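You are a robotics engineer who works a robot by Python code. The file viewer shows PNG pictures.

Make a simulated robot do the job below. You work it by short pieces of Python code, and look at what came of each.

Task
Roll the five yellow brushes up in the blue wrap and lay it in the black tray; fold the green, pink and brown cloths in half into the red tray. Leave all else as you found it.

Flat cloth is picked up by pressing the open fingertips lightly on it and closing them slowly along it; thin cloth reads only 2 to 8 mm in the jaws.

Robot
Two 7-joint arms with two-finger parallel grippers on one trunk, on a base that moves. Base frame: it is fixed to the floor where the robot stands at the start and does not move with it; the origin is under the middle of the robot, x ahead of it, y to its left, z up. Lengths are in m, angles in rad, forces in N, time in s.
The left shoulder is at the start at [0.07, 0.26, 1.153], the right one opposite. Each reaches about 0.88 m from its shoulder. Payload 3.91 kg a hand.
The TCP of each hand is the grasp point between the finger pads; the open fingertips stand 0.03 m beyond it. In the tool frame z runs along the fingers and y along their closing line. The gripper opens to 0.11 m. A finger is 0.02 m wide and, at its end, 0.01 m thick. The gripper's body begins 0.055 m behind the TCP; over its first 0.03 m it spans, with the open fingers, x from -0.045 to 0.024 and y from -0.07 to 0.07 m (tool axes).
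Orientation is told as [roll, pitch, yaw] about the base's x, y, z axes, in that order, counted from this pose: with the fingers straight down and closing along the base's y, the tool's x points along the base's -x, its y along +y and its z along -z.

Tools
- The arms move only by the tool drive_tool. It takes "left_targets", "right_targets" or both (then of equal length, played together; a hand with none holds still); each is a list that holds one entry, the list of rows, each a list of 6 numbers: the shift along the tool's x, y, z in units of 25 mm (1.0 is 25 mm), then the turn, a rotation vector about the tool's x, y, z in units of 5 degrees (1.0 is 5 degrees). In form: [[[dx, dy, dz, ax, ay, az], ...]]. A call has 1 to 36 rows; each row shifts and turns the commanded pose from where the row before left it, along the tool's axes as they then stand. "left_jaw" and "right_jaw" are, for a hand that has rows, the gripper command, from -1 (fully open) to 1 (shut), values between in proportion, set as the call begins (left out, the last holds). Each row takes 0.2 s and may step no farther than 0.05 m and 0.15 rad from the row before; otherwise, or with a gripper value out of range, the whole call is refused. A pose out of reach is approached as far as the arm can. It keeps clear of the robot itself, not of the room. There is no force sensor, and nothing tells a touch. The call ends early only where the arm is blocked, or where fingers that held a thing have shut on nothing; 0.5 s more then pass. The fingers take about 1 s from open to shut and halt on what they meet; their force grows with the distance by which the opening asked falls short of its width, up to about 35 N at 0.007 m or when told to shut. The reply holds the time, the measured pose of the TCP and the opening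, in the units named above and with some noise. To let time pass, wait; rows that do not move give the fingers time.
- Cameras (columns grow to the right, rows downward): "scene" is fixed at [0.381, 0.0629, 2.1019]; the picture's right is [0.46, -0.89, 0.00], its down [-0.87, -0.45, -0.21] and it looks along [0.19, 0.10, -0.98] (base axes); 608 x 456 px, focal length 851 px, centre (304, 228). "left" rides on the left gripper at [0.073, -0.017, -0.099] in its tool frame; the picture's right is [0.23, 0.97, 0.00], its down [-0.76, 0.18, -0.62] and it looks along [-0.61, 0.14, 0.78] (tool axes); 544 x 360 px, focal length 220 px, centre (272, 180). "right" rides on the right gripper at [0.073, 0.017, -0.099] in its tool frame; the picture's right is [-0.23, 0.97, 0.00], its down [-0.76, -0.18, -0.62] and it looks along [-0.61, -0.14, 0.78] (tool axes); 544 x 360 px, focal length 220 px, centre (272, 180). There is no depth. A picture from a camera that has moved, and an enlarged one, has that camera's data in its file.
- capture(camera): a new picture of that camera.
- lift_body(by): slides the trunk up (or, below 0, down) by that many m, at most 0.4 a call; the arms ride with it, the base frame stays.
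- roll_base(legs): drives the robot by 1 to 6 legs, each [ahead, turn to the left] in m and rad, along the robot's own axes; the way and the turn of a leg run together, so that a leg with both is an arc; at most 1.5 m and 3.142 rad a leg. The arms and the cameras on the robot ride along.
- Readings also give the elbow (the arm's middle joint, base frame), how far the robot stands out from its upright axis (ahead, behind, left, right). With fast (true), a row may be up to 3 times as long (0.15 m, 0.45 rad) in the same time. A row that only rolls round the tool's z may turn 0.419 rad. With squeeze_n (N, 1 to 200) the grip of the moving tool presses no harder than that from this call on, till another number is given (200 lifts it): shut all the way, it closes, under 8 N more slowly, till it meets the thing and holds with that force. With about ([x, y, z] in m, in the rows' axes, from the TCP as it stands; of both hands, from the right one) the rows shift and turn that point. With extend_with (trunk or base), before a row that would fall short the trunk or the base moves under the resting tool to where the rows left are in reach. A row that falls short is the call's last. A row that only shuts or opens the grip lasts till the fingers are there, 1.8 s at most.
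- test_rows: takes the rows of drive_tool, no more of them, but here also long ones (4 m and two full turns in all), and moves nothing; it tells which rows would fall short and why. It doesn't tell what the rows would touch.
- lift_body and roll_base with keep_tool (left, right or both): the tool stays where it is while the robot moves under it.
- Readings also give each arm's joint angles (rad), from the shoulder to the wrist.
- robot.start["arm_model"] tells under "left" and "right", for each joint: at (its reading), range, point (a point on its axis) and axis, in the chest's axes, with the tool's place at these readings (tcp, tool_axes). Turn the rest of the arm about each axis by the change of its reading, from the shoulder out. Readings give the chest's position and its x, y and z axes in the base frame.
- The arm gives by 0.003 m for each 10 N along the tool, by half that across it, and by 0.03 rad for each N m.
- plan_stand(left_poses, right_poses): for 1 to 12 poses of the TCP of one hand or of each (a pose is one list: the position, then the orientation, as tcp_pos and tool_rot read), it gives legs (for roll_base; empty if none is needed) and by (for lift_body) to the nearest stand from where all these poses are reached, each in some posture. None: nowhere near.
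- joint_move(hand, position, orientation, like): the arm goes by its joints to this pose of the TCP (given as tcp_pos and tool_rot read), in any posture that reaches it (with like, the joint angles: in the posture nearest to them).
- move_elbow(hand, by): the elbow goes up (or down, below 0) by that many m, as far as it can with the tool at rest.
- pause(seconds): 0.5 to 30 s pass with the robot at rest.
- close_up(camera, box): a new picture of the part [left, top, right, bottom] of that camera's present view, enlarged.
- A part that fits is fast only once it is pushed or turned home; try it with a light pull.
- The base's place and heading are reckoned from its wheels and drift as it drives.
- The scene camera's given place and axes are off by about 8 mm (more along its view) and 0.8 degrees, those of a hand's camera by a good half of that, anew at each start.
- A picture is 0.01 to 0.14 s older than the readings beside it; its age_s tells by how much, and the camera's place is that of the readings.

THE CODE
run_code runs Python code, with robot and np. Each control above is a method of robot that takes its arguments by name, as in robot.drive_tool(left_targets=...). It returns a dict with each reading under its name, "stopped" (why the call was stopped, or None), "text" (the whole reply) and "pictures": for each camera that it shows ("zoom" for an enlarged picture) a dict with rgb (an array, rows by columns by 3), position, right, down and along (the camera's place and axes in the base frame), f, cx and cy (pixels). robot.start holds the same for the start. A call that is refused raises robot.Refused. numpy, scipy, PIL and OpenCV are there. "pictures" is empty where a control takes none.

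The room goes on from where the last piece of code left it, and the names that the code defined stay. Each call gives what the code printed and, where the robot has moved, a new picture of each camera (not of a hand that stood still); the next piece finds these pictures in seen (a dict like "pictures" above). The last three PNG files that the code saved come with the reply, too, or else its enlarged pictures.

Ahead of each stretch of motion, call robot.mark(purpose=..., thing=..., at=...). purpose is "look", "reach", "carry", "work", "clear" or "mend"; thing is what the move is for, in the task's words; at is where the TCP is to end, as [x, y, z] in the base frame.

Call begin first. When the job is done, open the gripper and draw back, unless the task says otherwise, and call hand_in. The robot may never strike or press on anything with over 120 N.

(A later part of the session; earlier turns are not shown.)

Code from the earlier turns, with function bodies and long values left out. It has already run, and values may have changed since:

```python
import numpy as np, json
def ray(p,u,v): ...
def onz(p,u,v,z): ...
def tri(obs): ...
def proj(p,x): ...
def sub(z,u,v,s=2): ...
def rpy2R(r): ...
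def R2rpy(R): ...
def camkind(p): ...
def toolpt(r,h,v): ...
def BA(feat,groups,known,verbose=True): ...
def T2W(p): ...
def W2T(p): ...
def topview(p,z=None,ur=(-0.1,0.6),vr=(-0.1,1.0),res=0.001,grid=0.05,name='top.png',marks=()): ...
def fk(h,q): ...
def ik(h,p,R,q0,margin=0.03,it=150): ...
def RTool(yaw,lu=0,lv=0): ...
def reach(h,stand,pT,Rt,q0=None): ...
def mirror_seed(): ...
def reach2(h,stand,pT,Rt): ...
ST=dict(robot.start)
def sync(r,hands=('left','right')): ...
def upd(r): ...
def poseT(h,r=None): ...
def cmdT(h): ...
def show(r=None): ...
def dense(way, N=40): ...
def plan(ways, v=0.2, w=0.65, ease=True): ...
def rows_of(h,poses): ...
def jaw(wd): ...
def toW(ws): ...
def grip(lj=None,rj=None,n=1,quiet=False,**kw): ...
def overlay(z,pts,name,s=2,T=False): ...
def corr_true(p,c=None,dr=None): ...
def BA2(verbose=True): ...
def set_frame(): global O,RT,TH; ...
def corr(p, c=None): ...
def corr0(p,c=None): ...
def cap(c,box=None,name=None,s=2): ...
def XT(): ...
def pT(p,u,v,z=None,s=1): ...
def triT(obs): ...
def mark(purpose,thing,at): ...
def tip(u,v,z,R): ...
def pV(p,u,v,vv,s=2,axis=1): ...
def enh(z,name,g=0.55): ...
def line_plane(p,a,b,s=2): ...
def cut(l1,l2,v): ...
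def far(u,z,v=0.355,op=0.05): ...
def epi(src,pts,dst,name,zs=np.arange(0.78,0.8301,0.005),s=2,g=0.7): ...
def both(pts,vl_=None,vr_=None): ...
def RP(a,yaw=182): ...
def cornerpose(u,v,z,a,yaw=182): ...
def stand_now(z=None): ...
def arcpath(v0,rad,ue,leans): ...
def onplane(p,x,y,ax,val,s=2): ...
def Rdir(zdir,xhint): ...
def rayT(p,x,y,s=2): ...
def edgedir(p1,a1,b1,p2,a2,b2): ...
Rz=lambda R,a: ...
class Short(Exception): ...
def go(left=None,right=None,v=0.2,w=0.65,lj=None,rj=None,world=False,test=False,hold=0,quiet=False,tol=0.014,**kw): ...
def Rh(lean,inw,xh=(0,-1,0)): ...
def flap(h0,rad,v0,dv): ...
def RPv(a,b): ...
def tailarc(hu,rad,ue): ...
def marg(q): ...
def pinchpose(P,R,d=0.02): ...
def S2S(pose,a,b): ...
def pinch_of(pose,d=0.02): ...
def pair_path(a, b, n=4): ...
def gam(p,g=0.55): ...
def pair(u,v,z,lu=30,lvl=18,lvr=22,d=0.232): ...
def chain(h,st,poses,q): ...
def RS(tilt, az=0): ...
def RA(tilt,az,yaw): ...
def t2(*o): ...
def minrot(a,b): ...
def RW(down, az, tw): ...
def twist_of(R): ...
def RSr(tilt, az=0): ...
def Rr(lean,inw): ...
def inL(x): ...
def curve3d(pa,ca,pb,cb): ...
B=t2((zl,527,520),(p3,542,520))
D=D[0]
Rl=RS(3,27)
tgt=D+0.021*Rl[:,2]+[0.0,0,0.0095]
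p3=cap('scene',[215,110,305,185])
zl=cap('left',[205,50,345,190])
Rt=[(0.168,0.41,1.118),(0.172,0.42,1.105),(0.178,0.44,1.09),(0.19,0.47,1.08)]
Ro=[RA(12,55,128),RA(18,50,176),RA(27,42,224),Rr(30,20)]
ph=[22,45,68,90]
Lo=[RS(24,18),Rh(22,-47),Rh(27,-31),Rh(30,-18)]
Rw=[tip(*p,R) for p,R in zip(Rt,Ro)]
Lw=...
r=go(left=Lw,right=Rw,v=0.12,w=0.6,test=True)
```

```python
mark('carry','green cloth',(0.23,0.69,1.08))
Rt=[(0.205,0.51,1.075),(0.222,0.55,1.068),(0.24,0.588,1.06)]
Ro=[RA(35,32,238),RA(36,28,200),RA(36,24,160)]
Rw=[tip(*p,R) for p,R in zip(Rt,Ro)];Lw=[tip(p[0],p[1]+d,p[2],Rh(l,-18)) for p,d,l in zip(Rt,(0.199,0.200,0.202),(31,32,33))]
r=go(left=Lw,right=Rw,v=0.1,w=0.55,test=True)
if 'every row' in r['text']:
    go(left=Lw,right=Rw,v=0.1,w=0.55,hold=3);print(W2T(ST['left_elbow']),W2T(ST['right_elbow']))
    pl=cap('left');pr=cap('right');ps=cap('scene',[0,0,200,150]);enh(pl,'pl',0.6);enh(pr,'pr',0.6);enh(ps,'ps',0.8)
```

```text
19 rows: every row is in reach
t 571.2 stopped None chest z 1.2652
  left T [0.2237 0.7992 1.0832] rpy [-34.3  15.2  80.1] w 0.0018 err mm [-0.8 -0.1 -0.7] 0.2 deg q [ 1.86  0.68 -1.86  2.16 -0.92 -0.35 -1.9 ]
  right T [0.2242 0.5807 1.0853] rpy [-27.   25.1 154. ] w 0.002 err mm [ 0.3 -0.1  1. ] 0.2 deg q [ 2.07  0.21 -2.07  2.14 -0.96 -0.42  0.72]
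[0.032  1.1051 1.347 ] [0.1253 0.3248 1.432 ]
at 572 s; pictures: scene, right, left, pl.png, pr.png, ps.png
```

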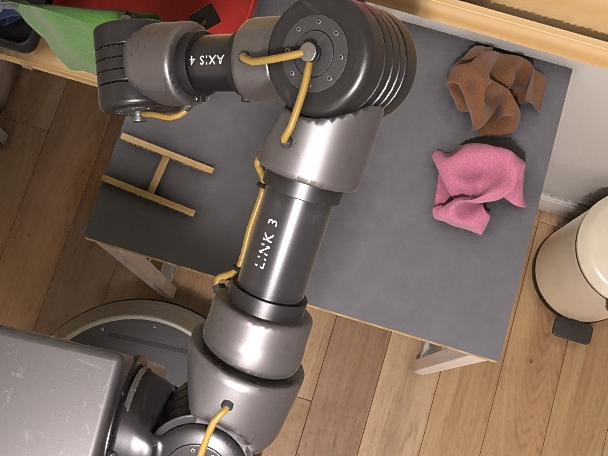

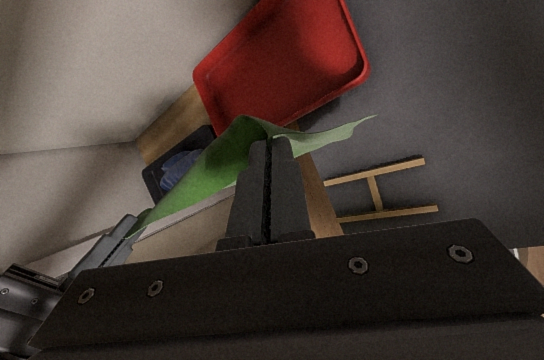

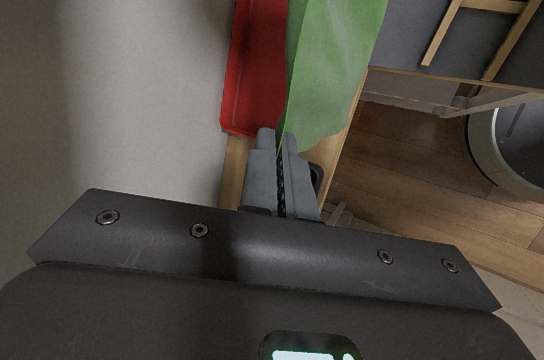

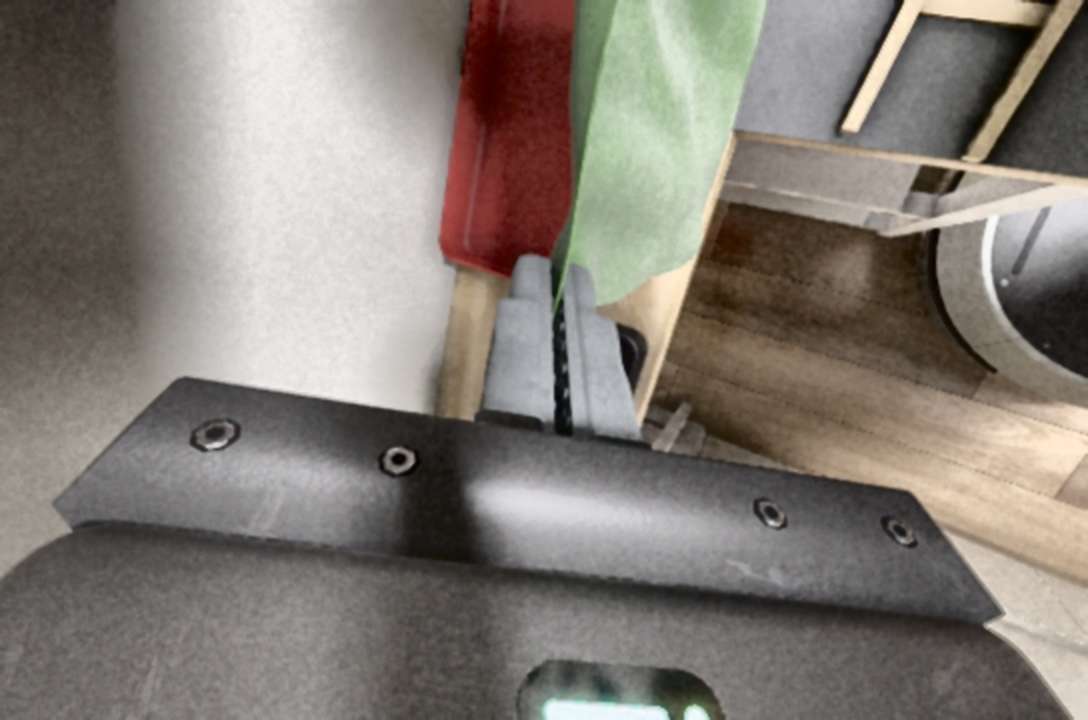

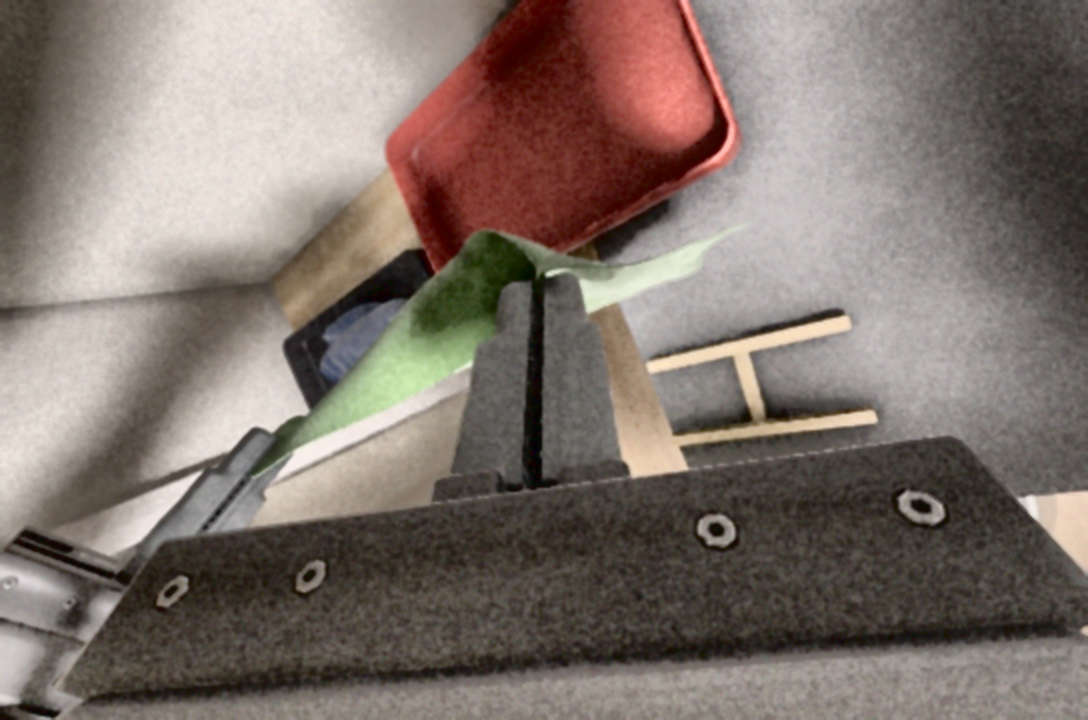

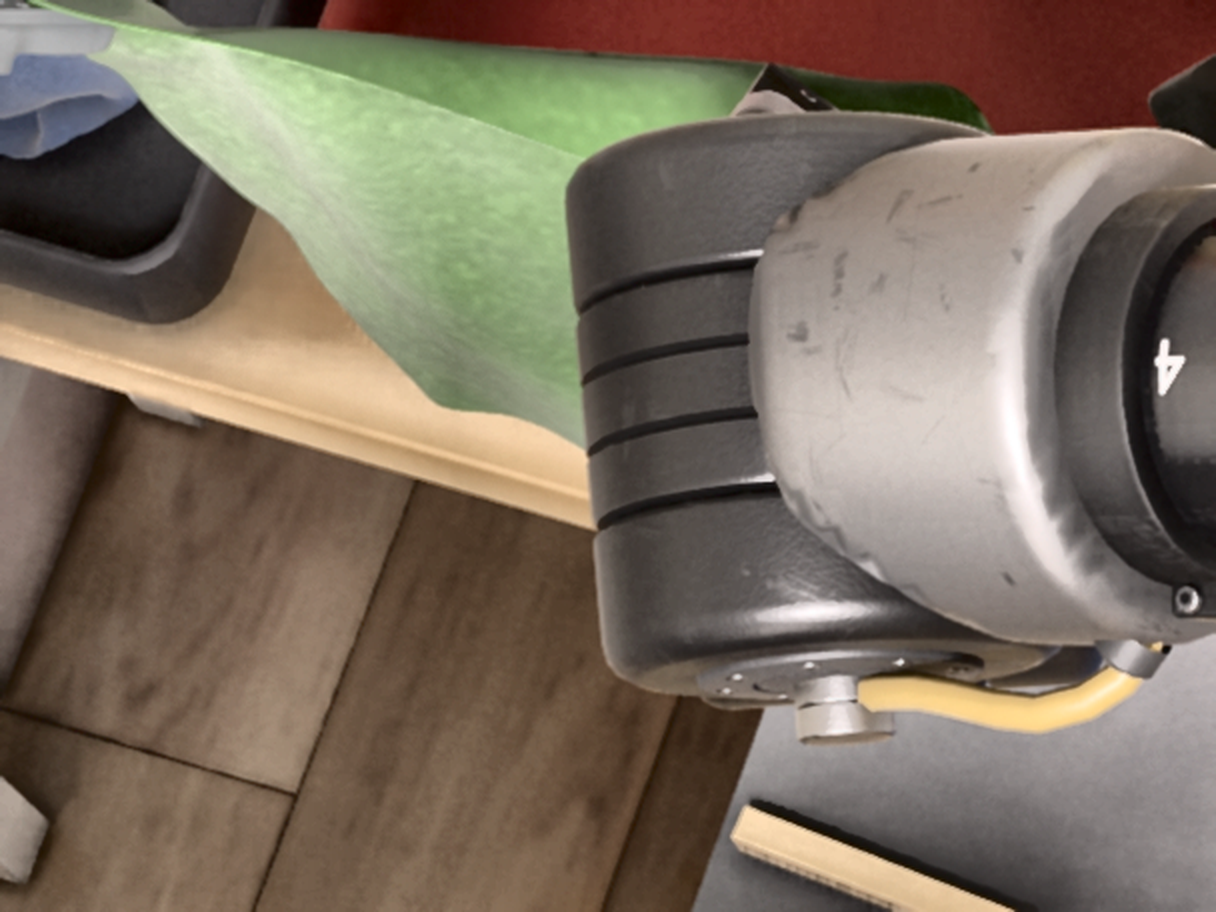

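```python
print('C',t2((pl,697,258),(ps,435,402)))
for uu in(0.23,0.245,0.26): print('B',onplane(pr,745,226,0,uu))
for zz in(0.83,0.845,0.86): print('B',pT(pr,745,226,zz,2))
a=topview(gam(pr,0.6),z=0.82,ur=(0.2,0.54),vr=(0.48,0.92),res=0.0005,grid=0.02,name='tr.png')
a=topview(gam(pl,0.6),z=0.82,ur=(0.2,0.54),vr=(0.48,0.92),res=0.0005,grid=0.02,name='tl.png')
```

```text
C (array([0.241 , 0.7767, 0.8262]), array([0.0072, 0.0072]))
B [0.23   0.5119 1.204 ]
B [0.245  0.5427 0.9055]
B [0.26   0.5735 0.6069]
B [0.2488 0.5505 0.83  ]
B [0.248 0.549 0.845]
B [0.2473 0.5474 0.86  ]
at 572 s; pictures: tr.png, tl.png
```

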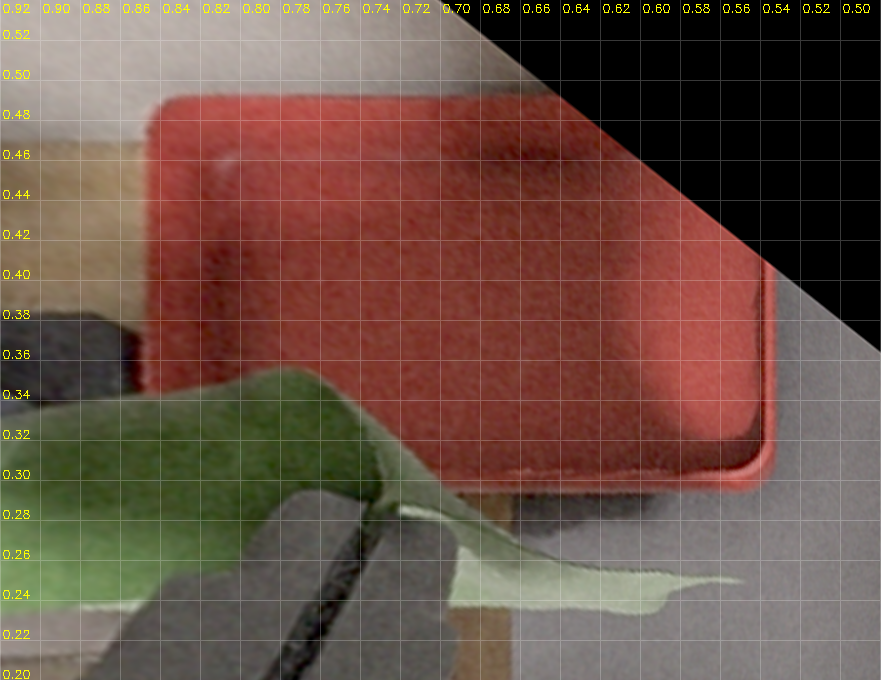

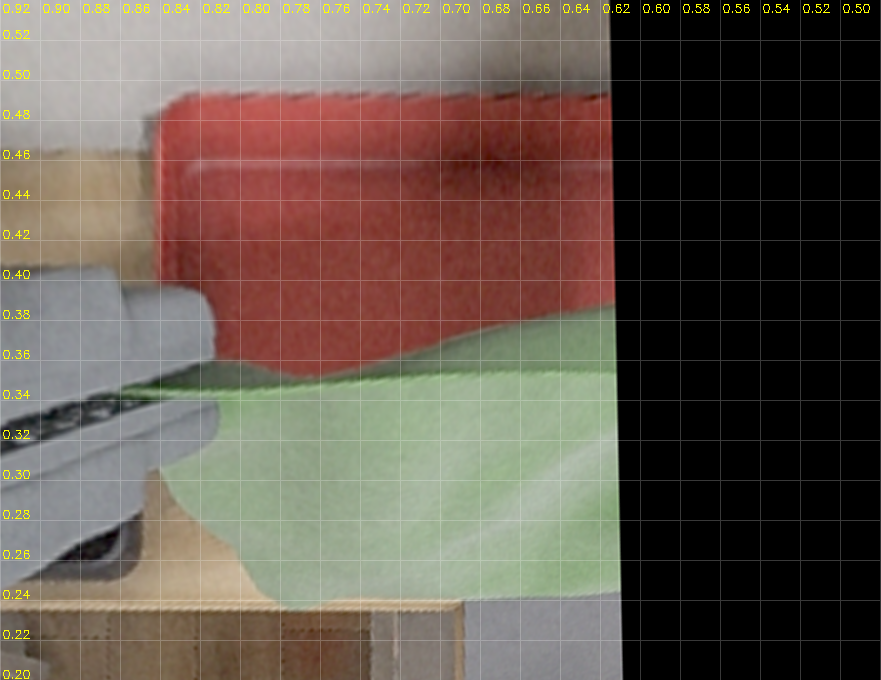

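```python
mark('work','green cloth',(0.435,0.69,0.91))
P=[(0.298,1.045,36),(0.333,1.002,40),(0.38,0.968,44),(0.453,0.897,50)]
Lw=[tip(u,0.793,z,Rh(l,-17)) for u,z,l in P];Rw=[tip(u,0.591,z-0.018,RA(l+2,22,158)) for u,z,l in P]
r=go(left=Lw,right=Rw,v=0.1,w=0.55,test=True)
if 'every row' in r['text']:
    go(left=Lw,right=Rw,v=[0.09,0.09,0.09,0.09],w=0.55);print(W2T(ST['left_elbow']),W2T(ST['right_elbow']))
    pl=cap('left');pr=cap('right');ps=cap('scene',[40,0,280,120]);enh(pl,'pl',0.6);enh(pr,'pr',0.6);enh(ps,'ps',0.8)
```

```text
16 rows: every row is in reach
t 576.5 stopped None chest z 1.2646
  left T [0.4297 0.8011 0.9147] rpy [-51.2  10.9  77.1] w 0.0018 err mm [-1.4 -0.7 -0.7] 0.3 deg q [ 1.39  0.43 -1.96  1.26 -0.22 -0.34 -2.66]
  right T [0.4316 0.5819 0.899 ] rpy [-41.7  34.9 144.6] w 0.002 err mm [ 0.5 -0.3  1.5] 0.4 deg q [ 1.45  0.22 -2.14  1.26 -0.25 -0.55 -0.22]
[0.0846 1.0245 1.19  ] [0.1589 0.3192 1.204 ]
at 577 s; pictures: scene, right, left, pl.png, pr.png, ps.png
```

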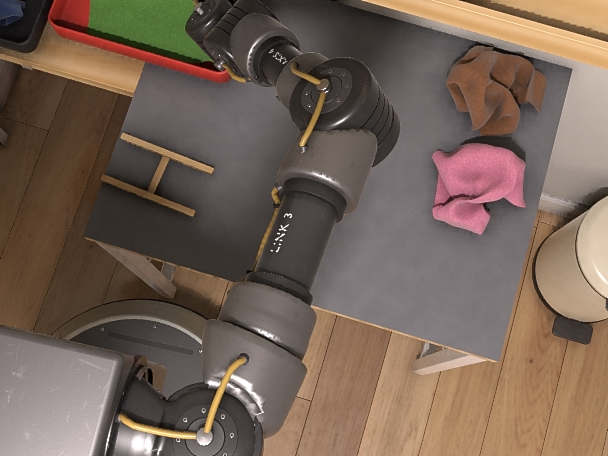

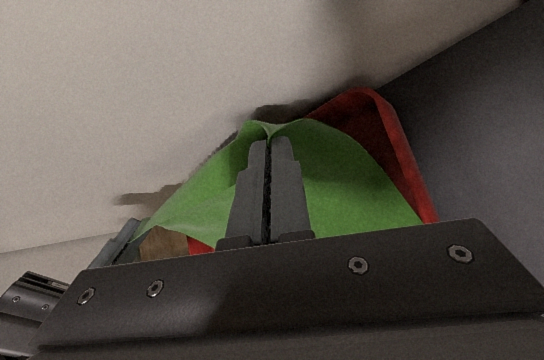

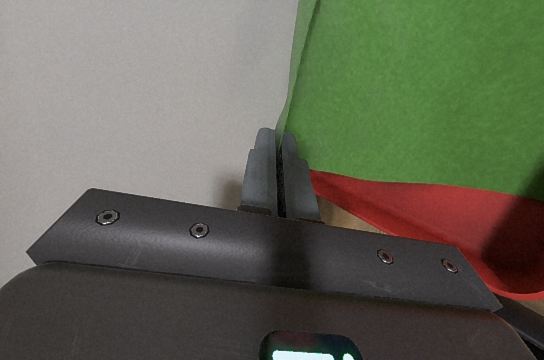

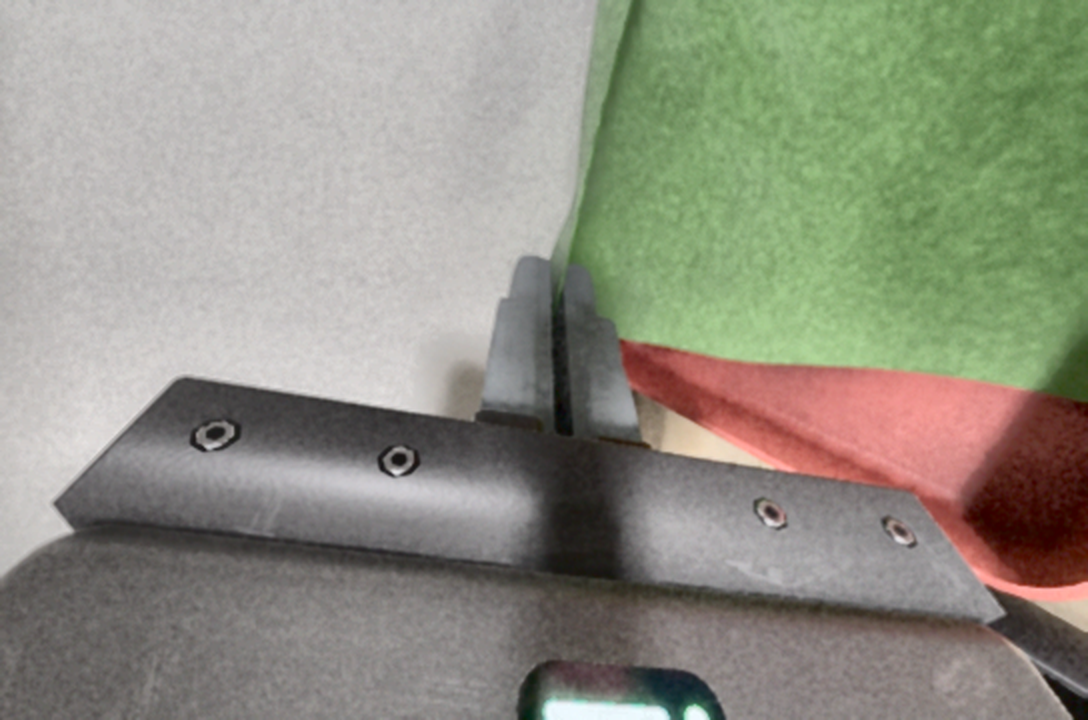

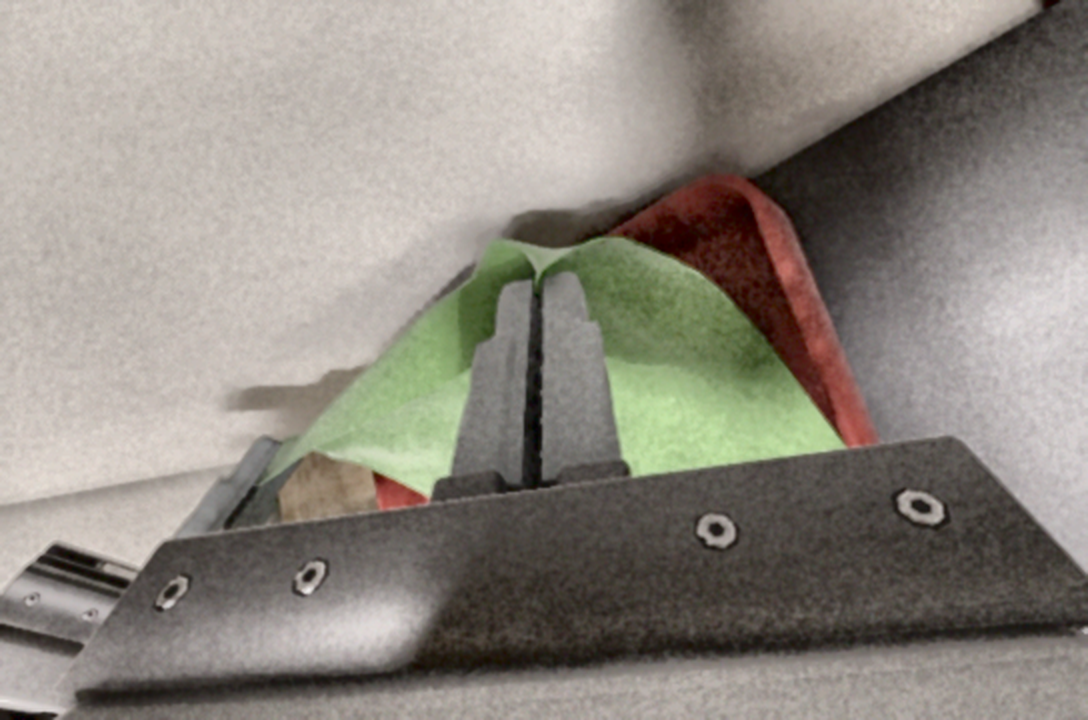

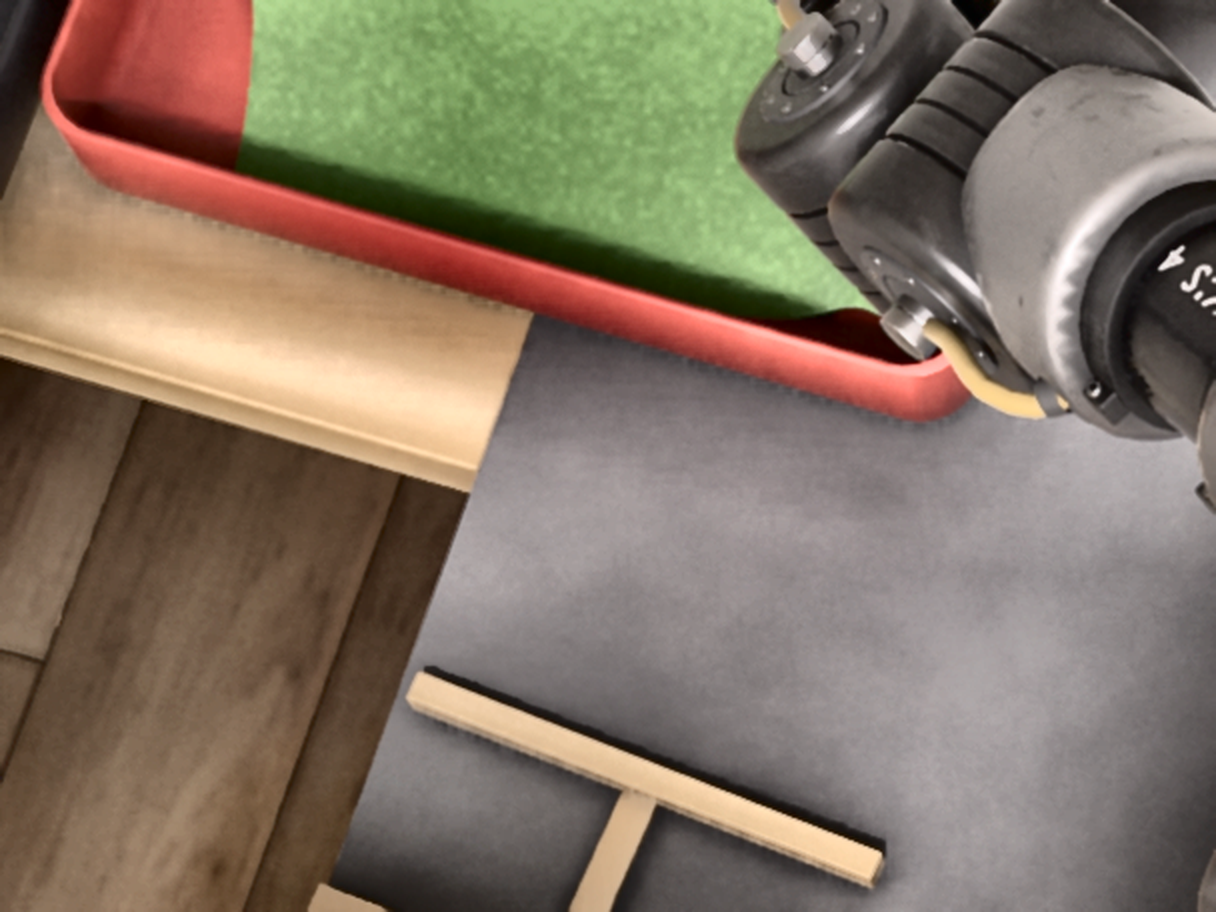

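```python
a=topview(gam(ps,0.6),z=0.785,ur=(0.27,0.51),vr=(0.50,0.88),res=0.0004,grid=0.02,name='ts.png')
a=topview(gam(pl,0.6),z=0.785,ur=(0.27,0.51),vr=(0.50,0.88),res=0.0004,grid=0.02,name='tl.png')
a=topview(gam(pr,0.6),z=0.785,ur=(0.27,0.51),vr=(0.50,0.88),res=0.0004,grid=0.02,name='tr.png')
```

```text
at 577 s; pictures: ts.png, tl.png, tr.png
```

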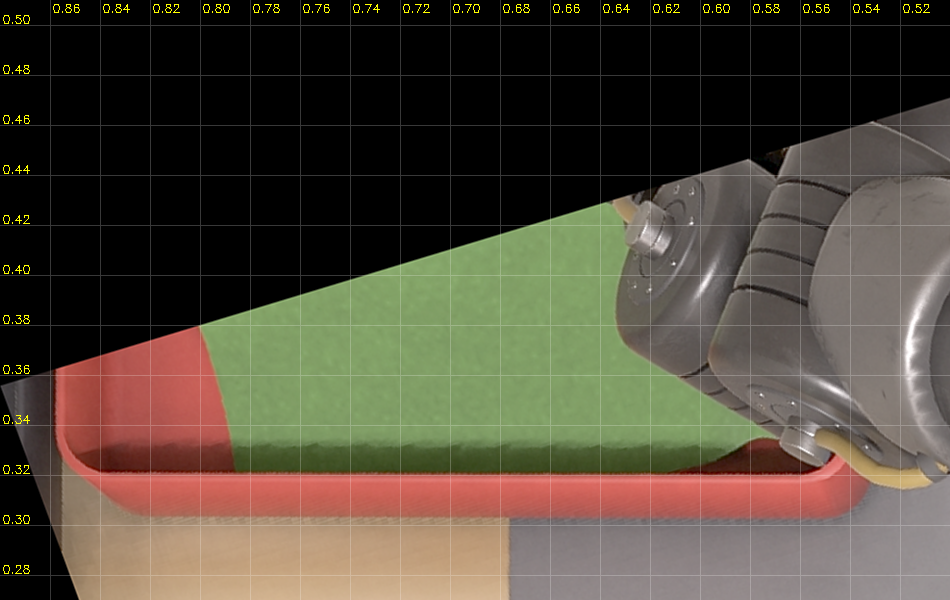

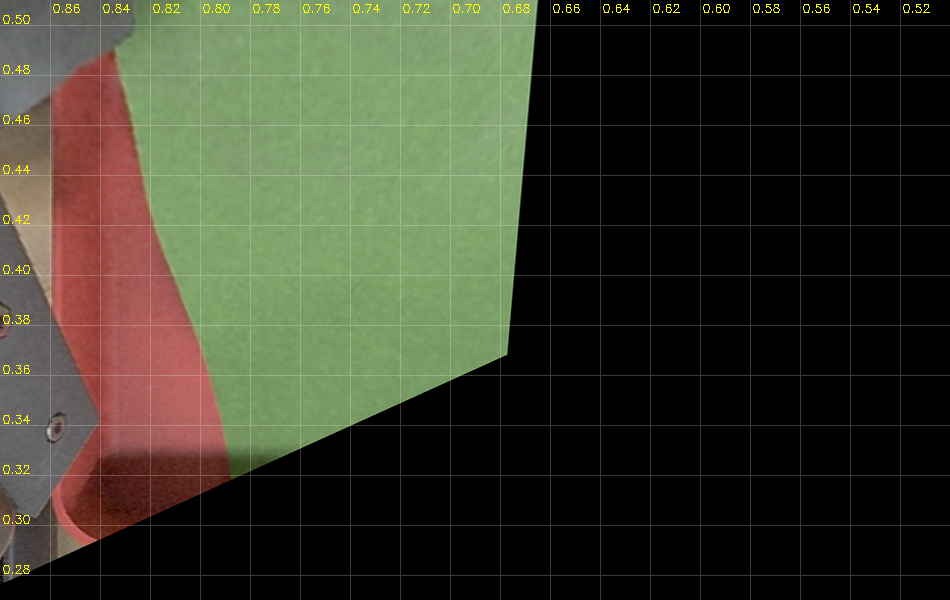

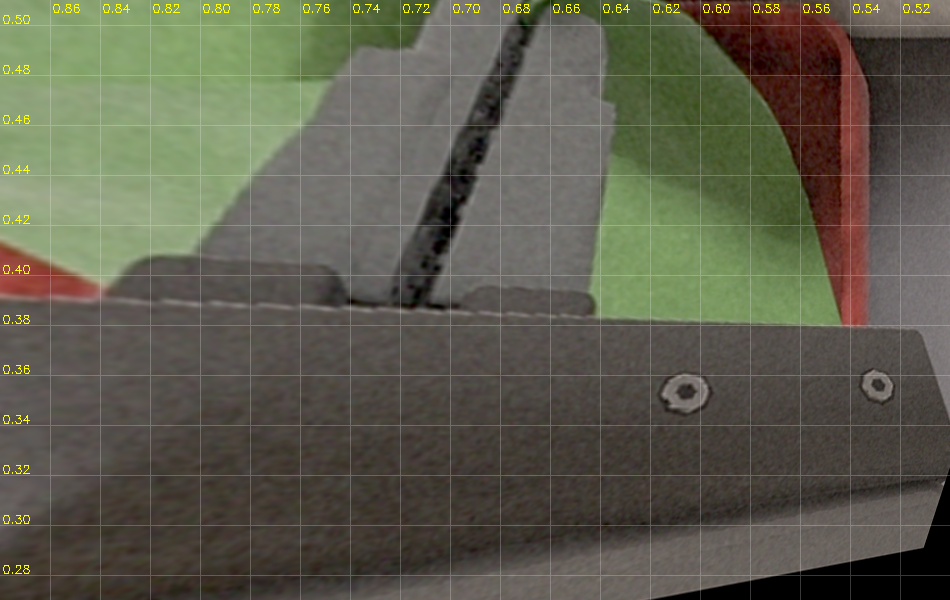

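```python
mark('mend','green cloth',(0.44,0.70,0.91))
P=[(0.42,0.958,45,0.028,0.797),(0.368,1.008,41,0.04,0.803)]
Lw=[tip(u,v,z,Rh(l,-17)) for u,z,l,dz,v in P];Rw=[tip(u,v-0.203,z-dz,RA(l+2,22,158)) for u,z,l,dz,v in P]
go(left=Lw,right=Rw,v=0.09,w=0.55,hold=2,quiet=True)
ps0=cap('scene',[40,0,280,120])
P=[(0.405,0.968,45,0.04,0.803),(0.458,0.909,50,0.04,0.803)]
Lw=[tip(u,v,z,Rh(l,-17)) for u,z,l,dz,v in P];Rw=[tip(u,v-0.203,z-dz,RA(l+2,22,158)) for u,z,l,dz,v in P]
go(left=Lw,right=Rw,v=0.08,w=0.55)
pl=cap('left');pr=cap('right');ps=cap('scene',[40,0,280,120])
a=topview(gam(ps,0.6),z=0.785,ur=(0.27,0.51),vr=(0.50,0.88),res=0.0004,grid=0.02,name='ts.png')
a=topview(gam(pl,0.6),z=0.785,ur=(0.27,0.51),vr=(0.50,0.88),res=0.0004,grid=0.02,name='tl.png')
a=topview(gam(pr,0.6),z=0.785,ur=(0.27,0.51),vr=(0.50,0.88),res=0.0004,grid=0.02,name='tr.png')
```

```text
t 581.7 stopped None chest z 1.2652
  left T [0.4356 0.8108 0.9268] rpy [-51.1  11.1  76.7] w 0.0018 err mm [-0.4 -1.  -0.6] 0.4 deg q [ 1.41  0.44 -1.95  1.26 -0.23 -0.3  -2.66]
  right T [0.4371 0.5913 0.8887] rpy [-41.8  34.6 144.6] w 0.002 err mm [1.1 0.2 1.2] 0.2 deg q [ 1.42  0.19 -2.13  1.19 -0.24 -0.52 -0.23]
at 582 s; pictures: scene, right, left, ts.png, tl.png, tr.png
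```

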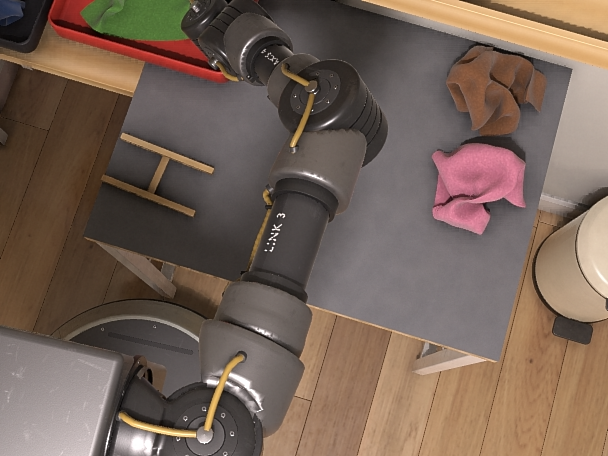

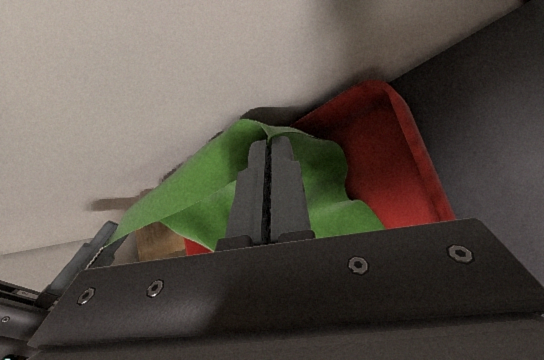

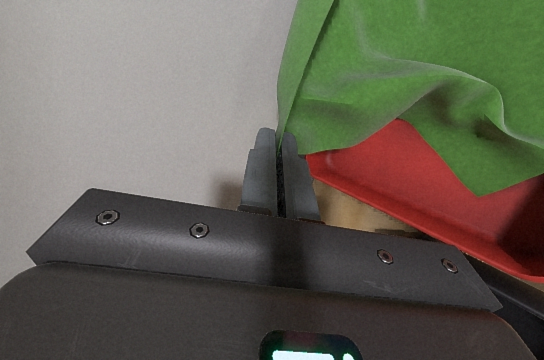

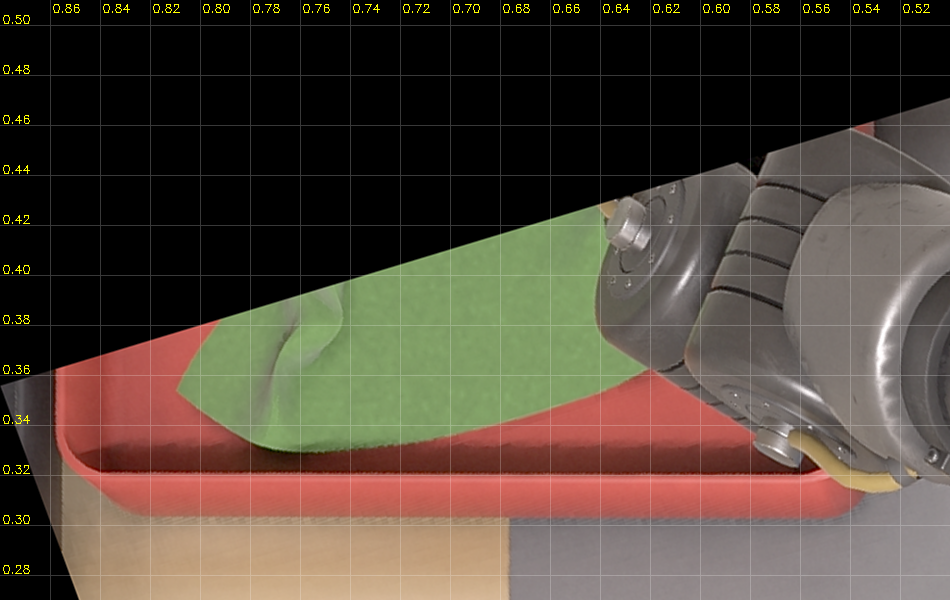

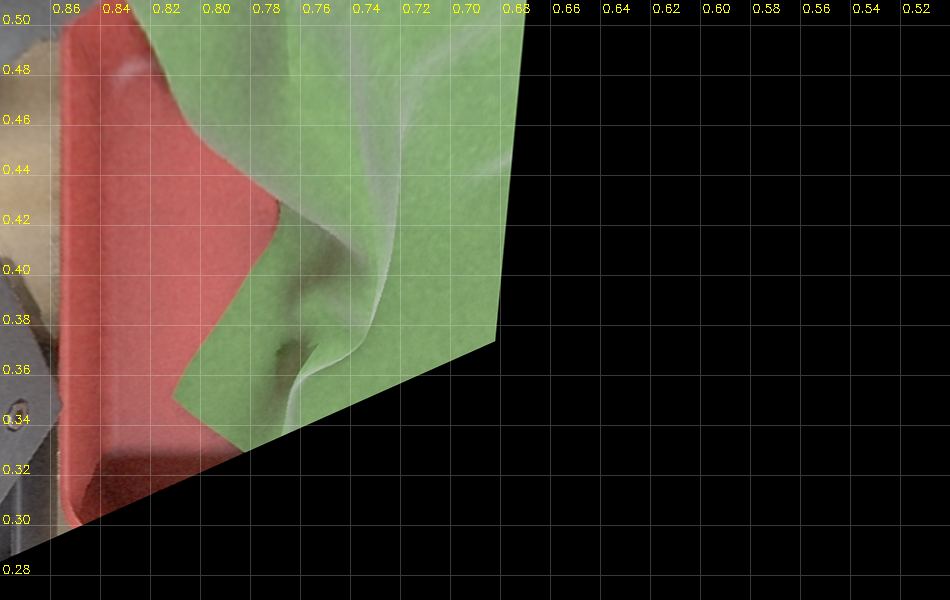

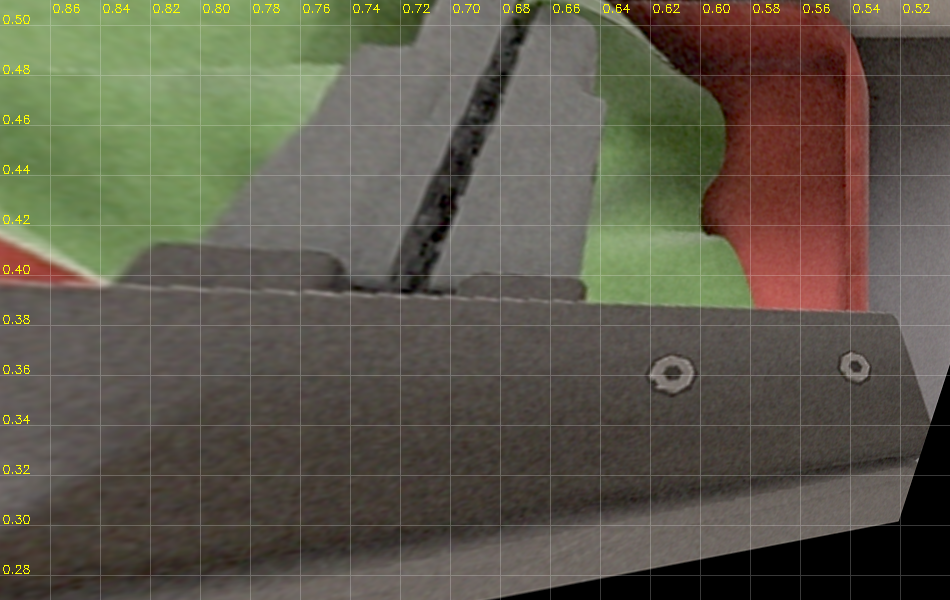

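```python
enh(ps0,'ps0',0.8);enh(pl,'pl',0.6);enh(pr,'pr',0.6)
```

```text
at 582 s; pictures: ps0.png, pl.png, pr.png
```

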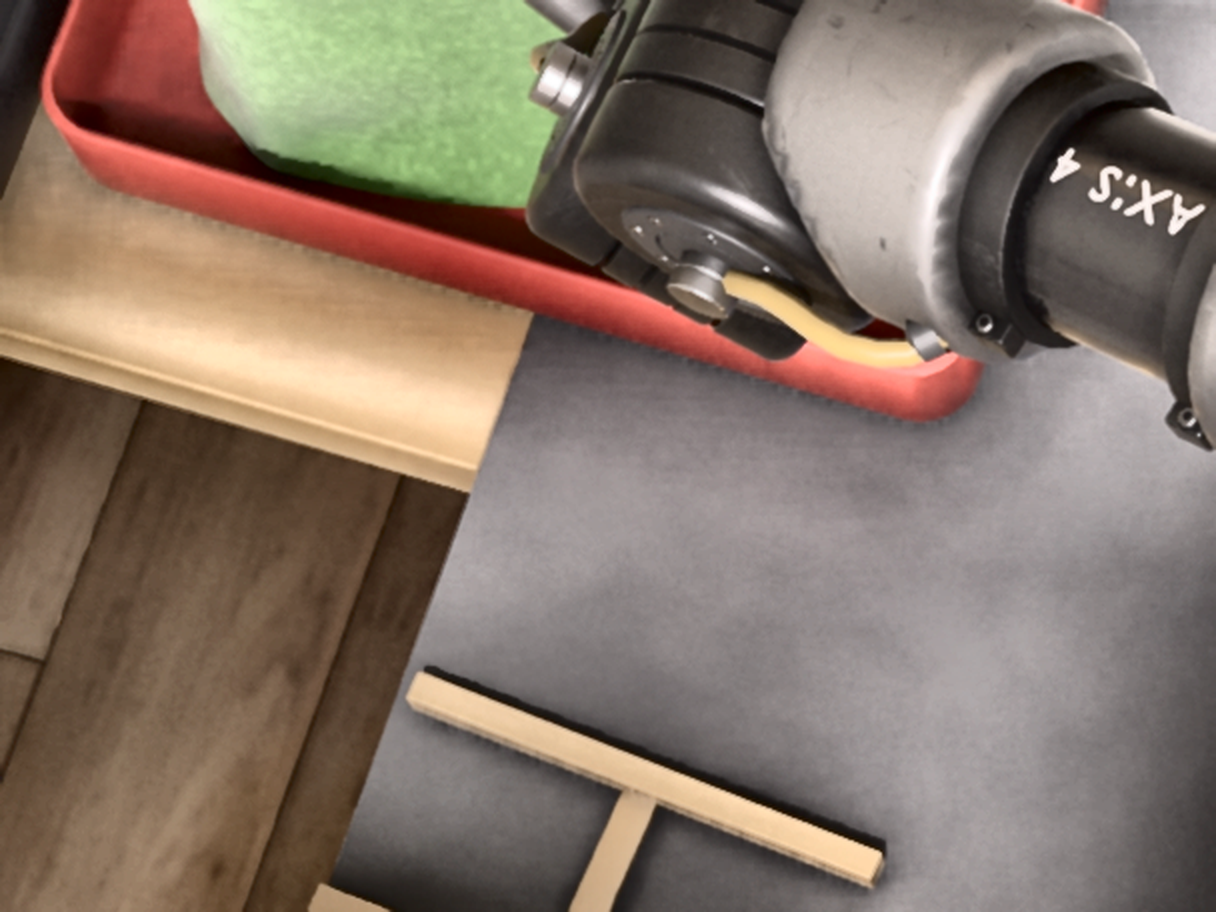

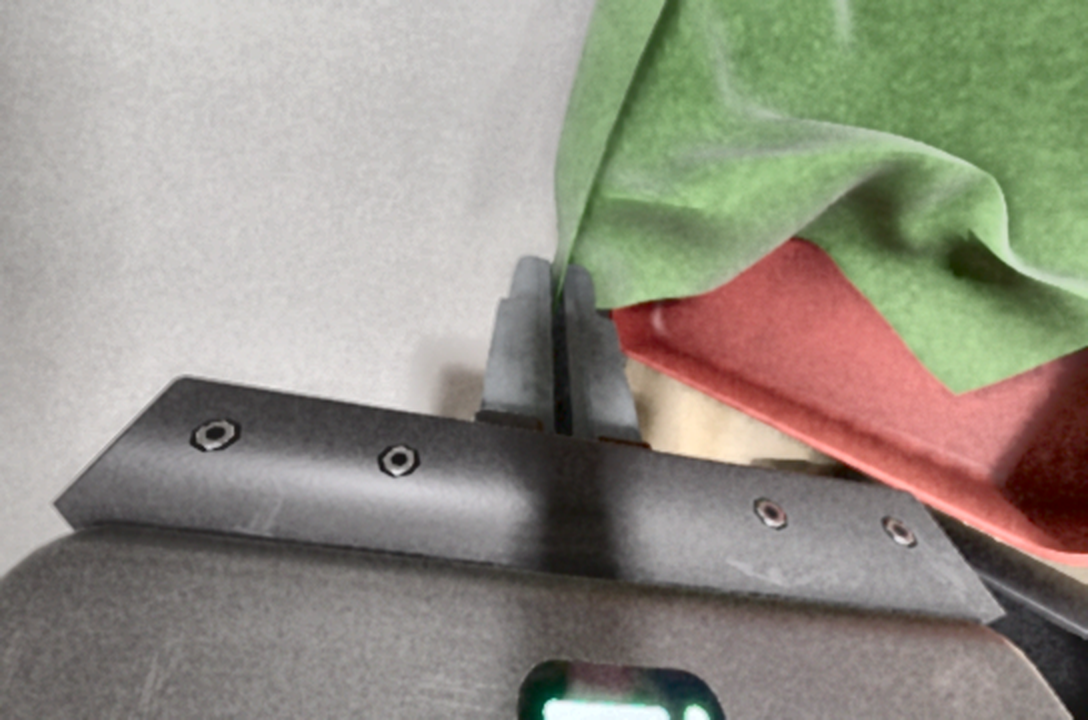

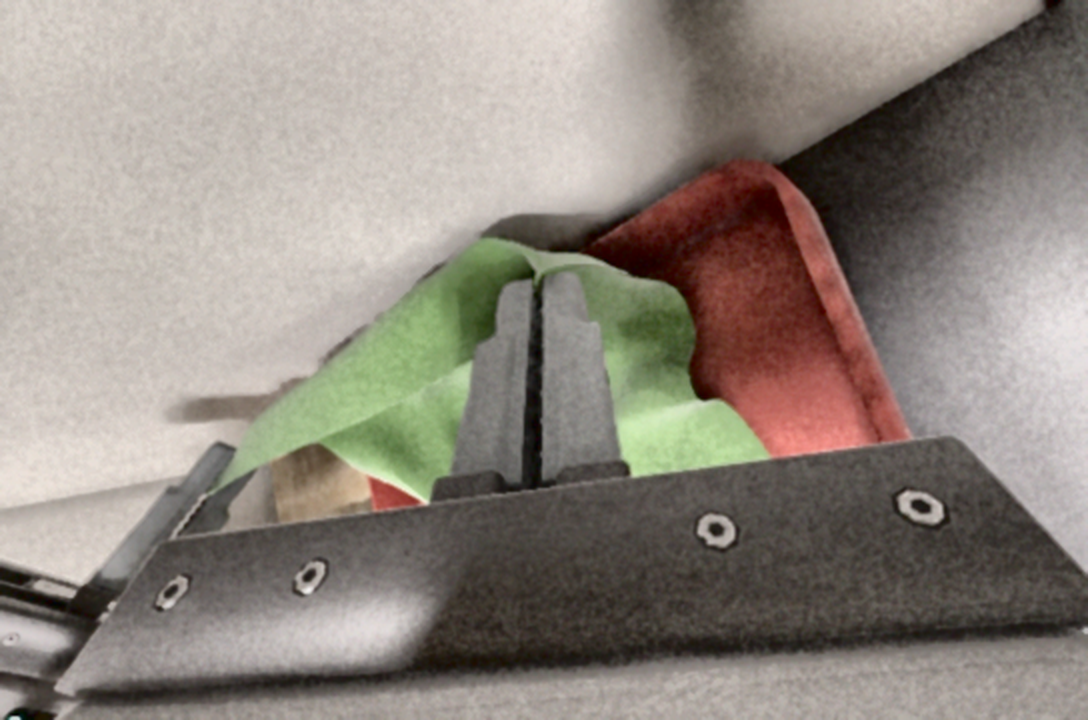

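```python
def sheet(P,dv=0.203,yaw=158):
    return [tip(u,v,z,Rh(l,-17)) for u,z,l,dz,v in P],[tip(u,v-dv,z-dz,RA(l+2,22,yaw)) for u,z,l,dz,v in P]
Lw,Rw=sheet([(0.41,0.975,46,0.04,0.803),(0.35,1.05,42,0.04,0.803),(0.285,1.065,37,0.04,0.803),(0.262,1.045,35,0.04,0.803)])
r=go(left=Lw,right=Rw,v=0.1,test=True)
if 'every row' in r['text']:
    go(left=Lw,right=Rw,v=0.11,w=0.55,hold=3,quiet=True);print(W2T(ST['left_elbow']),W2T(ST['right_elbow']))
    pl=cap('left');pr=cap('right');ps=cap('scene',[0,0,200,150]);enh(pl,'pl',0.6);enh(pr,'pr',0.6);enh(ps,'ps',0.8);show()
```

```text
15 rows: every row is in reach
[0.032  1.1102 1.329 ] [0.1571 0.3206 1.336 ]
t 585.5 stopped None chest z 1.2645
  left T [0.2455 0.8106 1.0678] rpy [-36.4  14.   79.9] w 0.0018 err mm [-0.1 -1.2 -0.7] 0.2 deg q [ 1.81  0.7  -1.86  2.09 -0.88 -0.39 -2.01]
  right T [0.2461 0.5926 1.0298] rpy [-27.8  25.5 151.6] w 0.002 err mm [ 0.9 -0.6  0.8] 0.2 deg q [ 1.79  0.23 -1.91  2.01 -1.13 -0.57  0.62]
at 586 s; pictures: scene, right, left, pl.png, pr.png, ps.png
```

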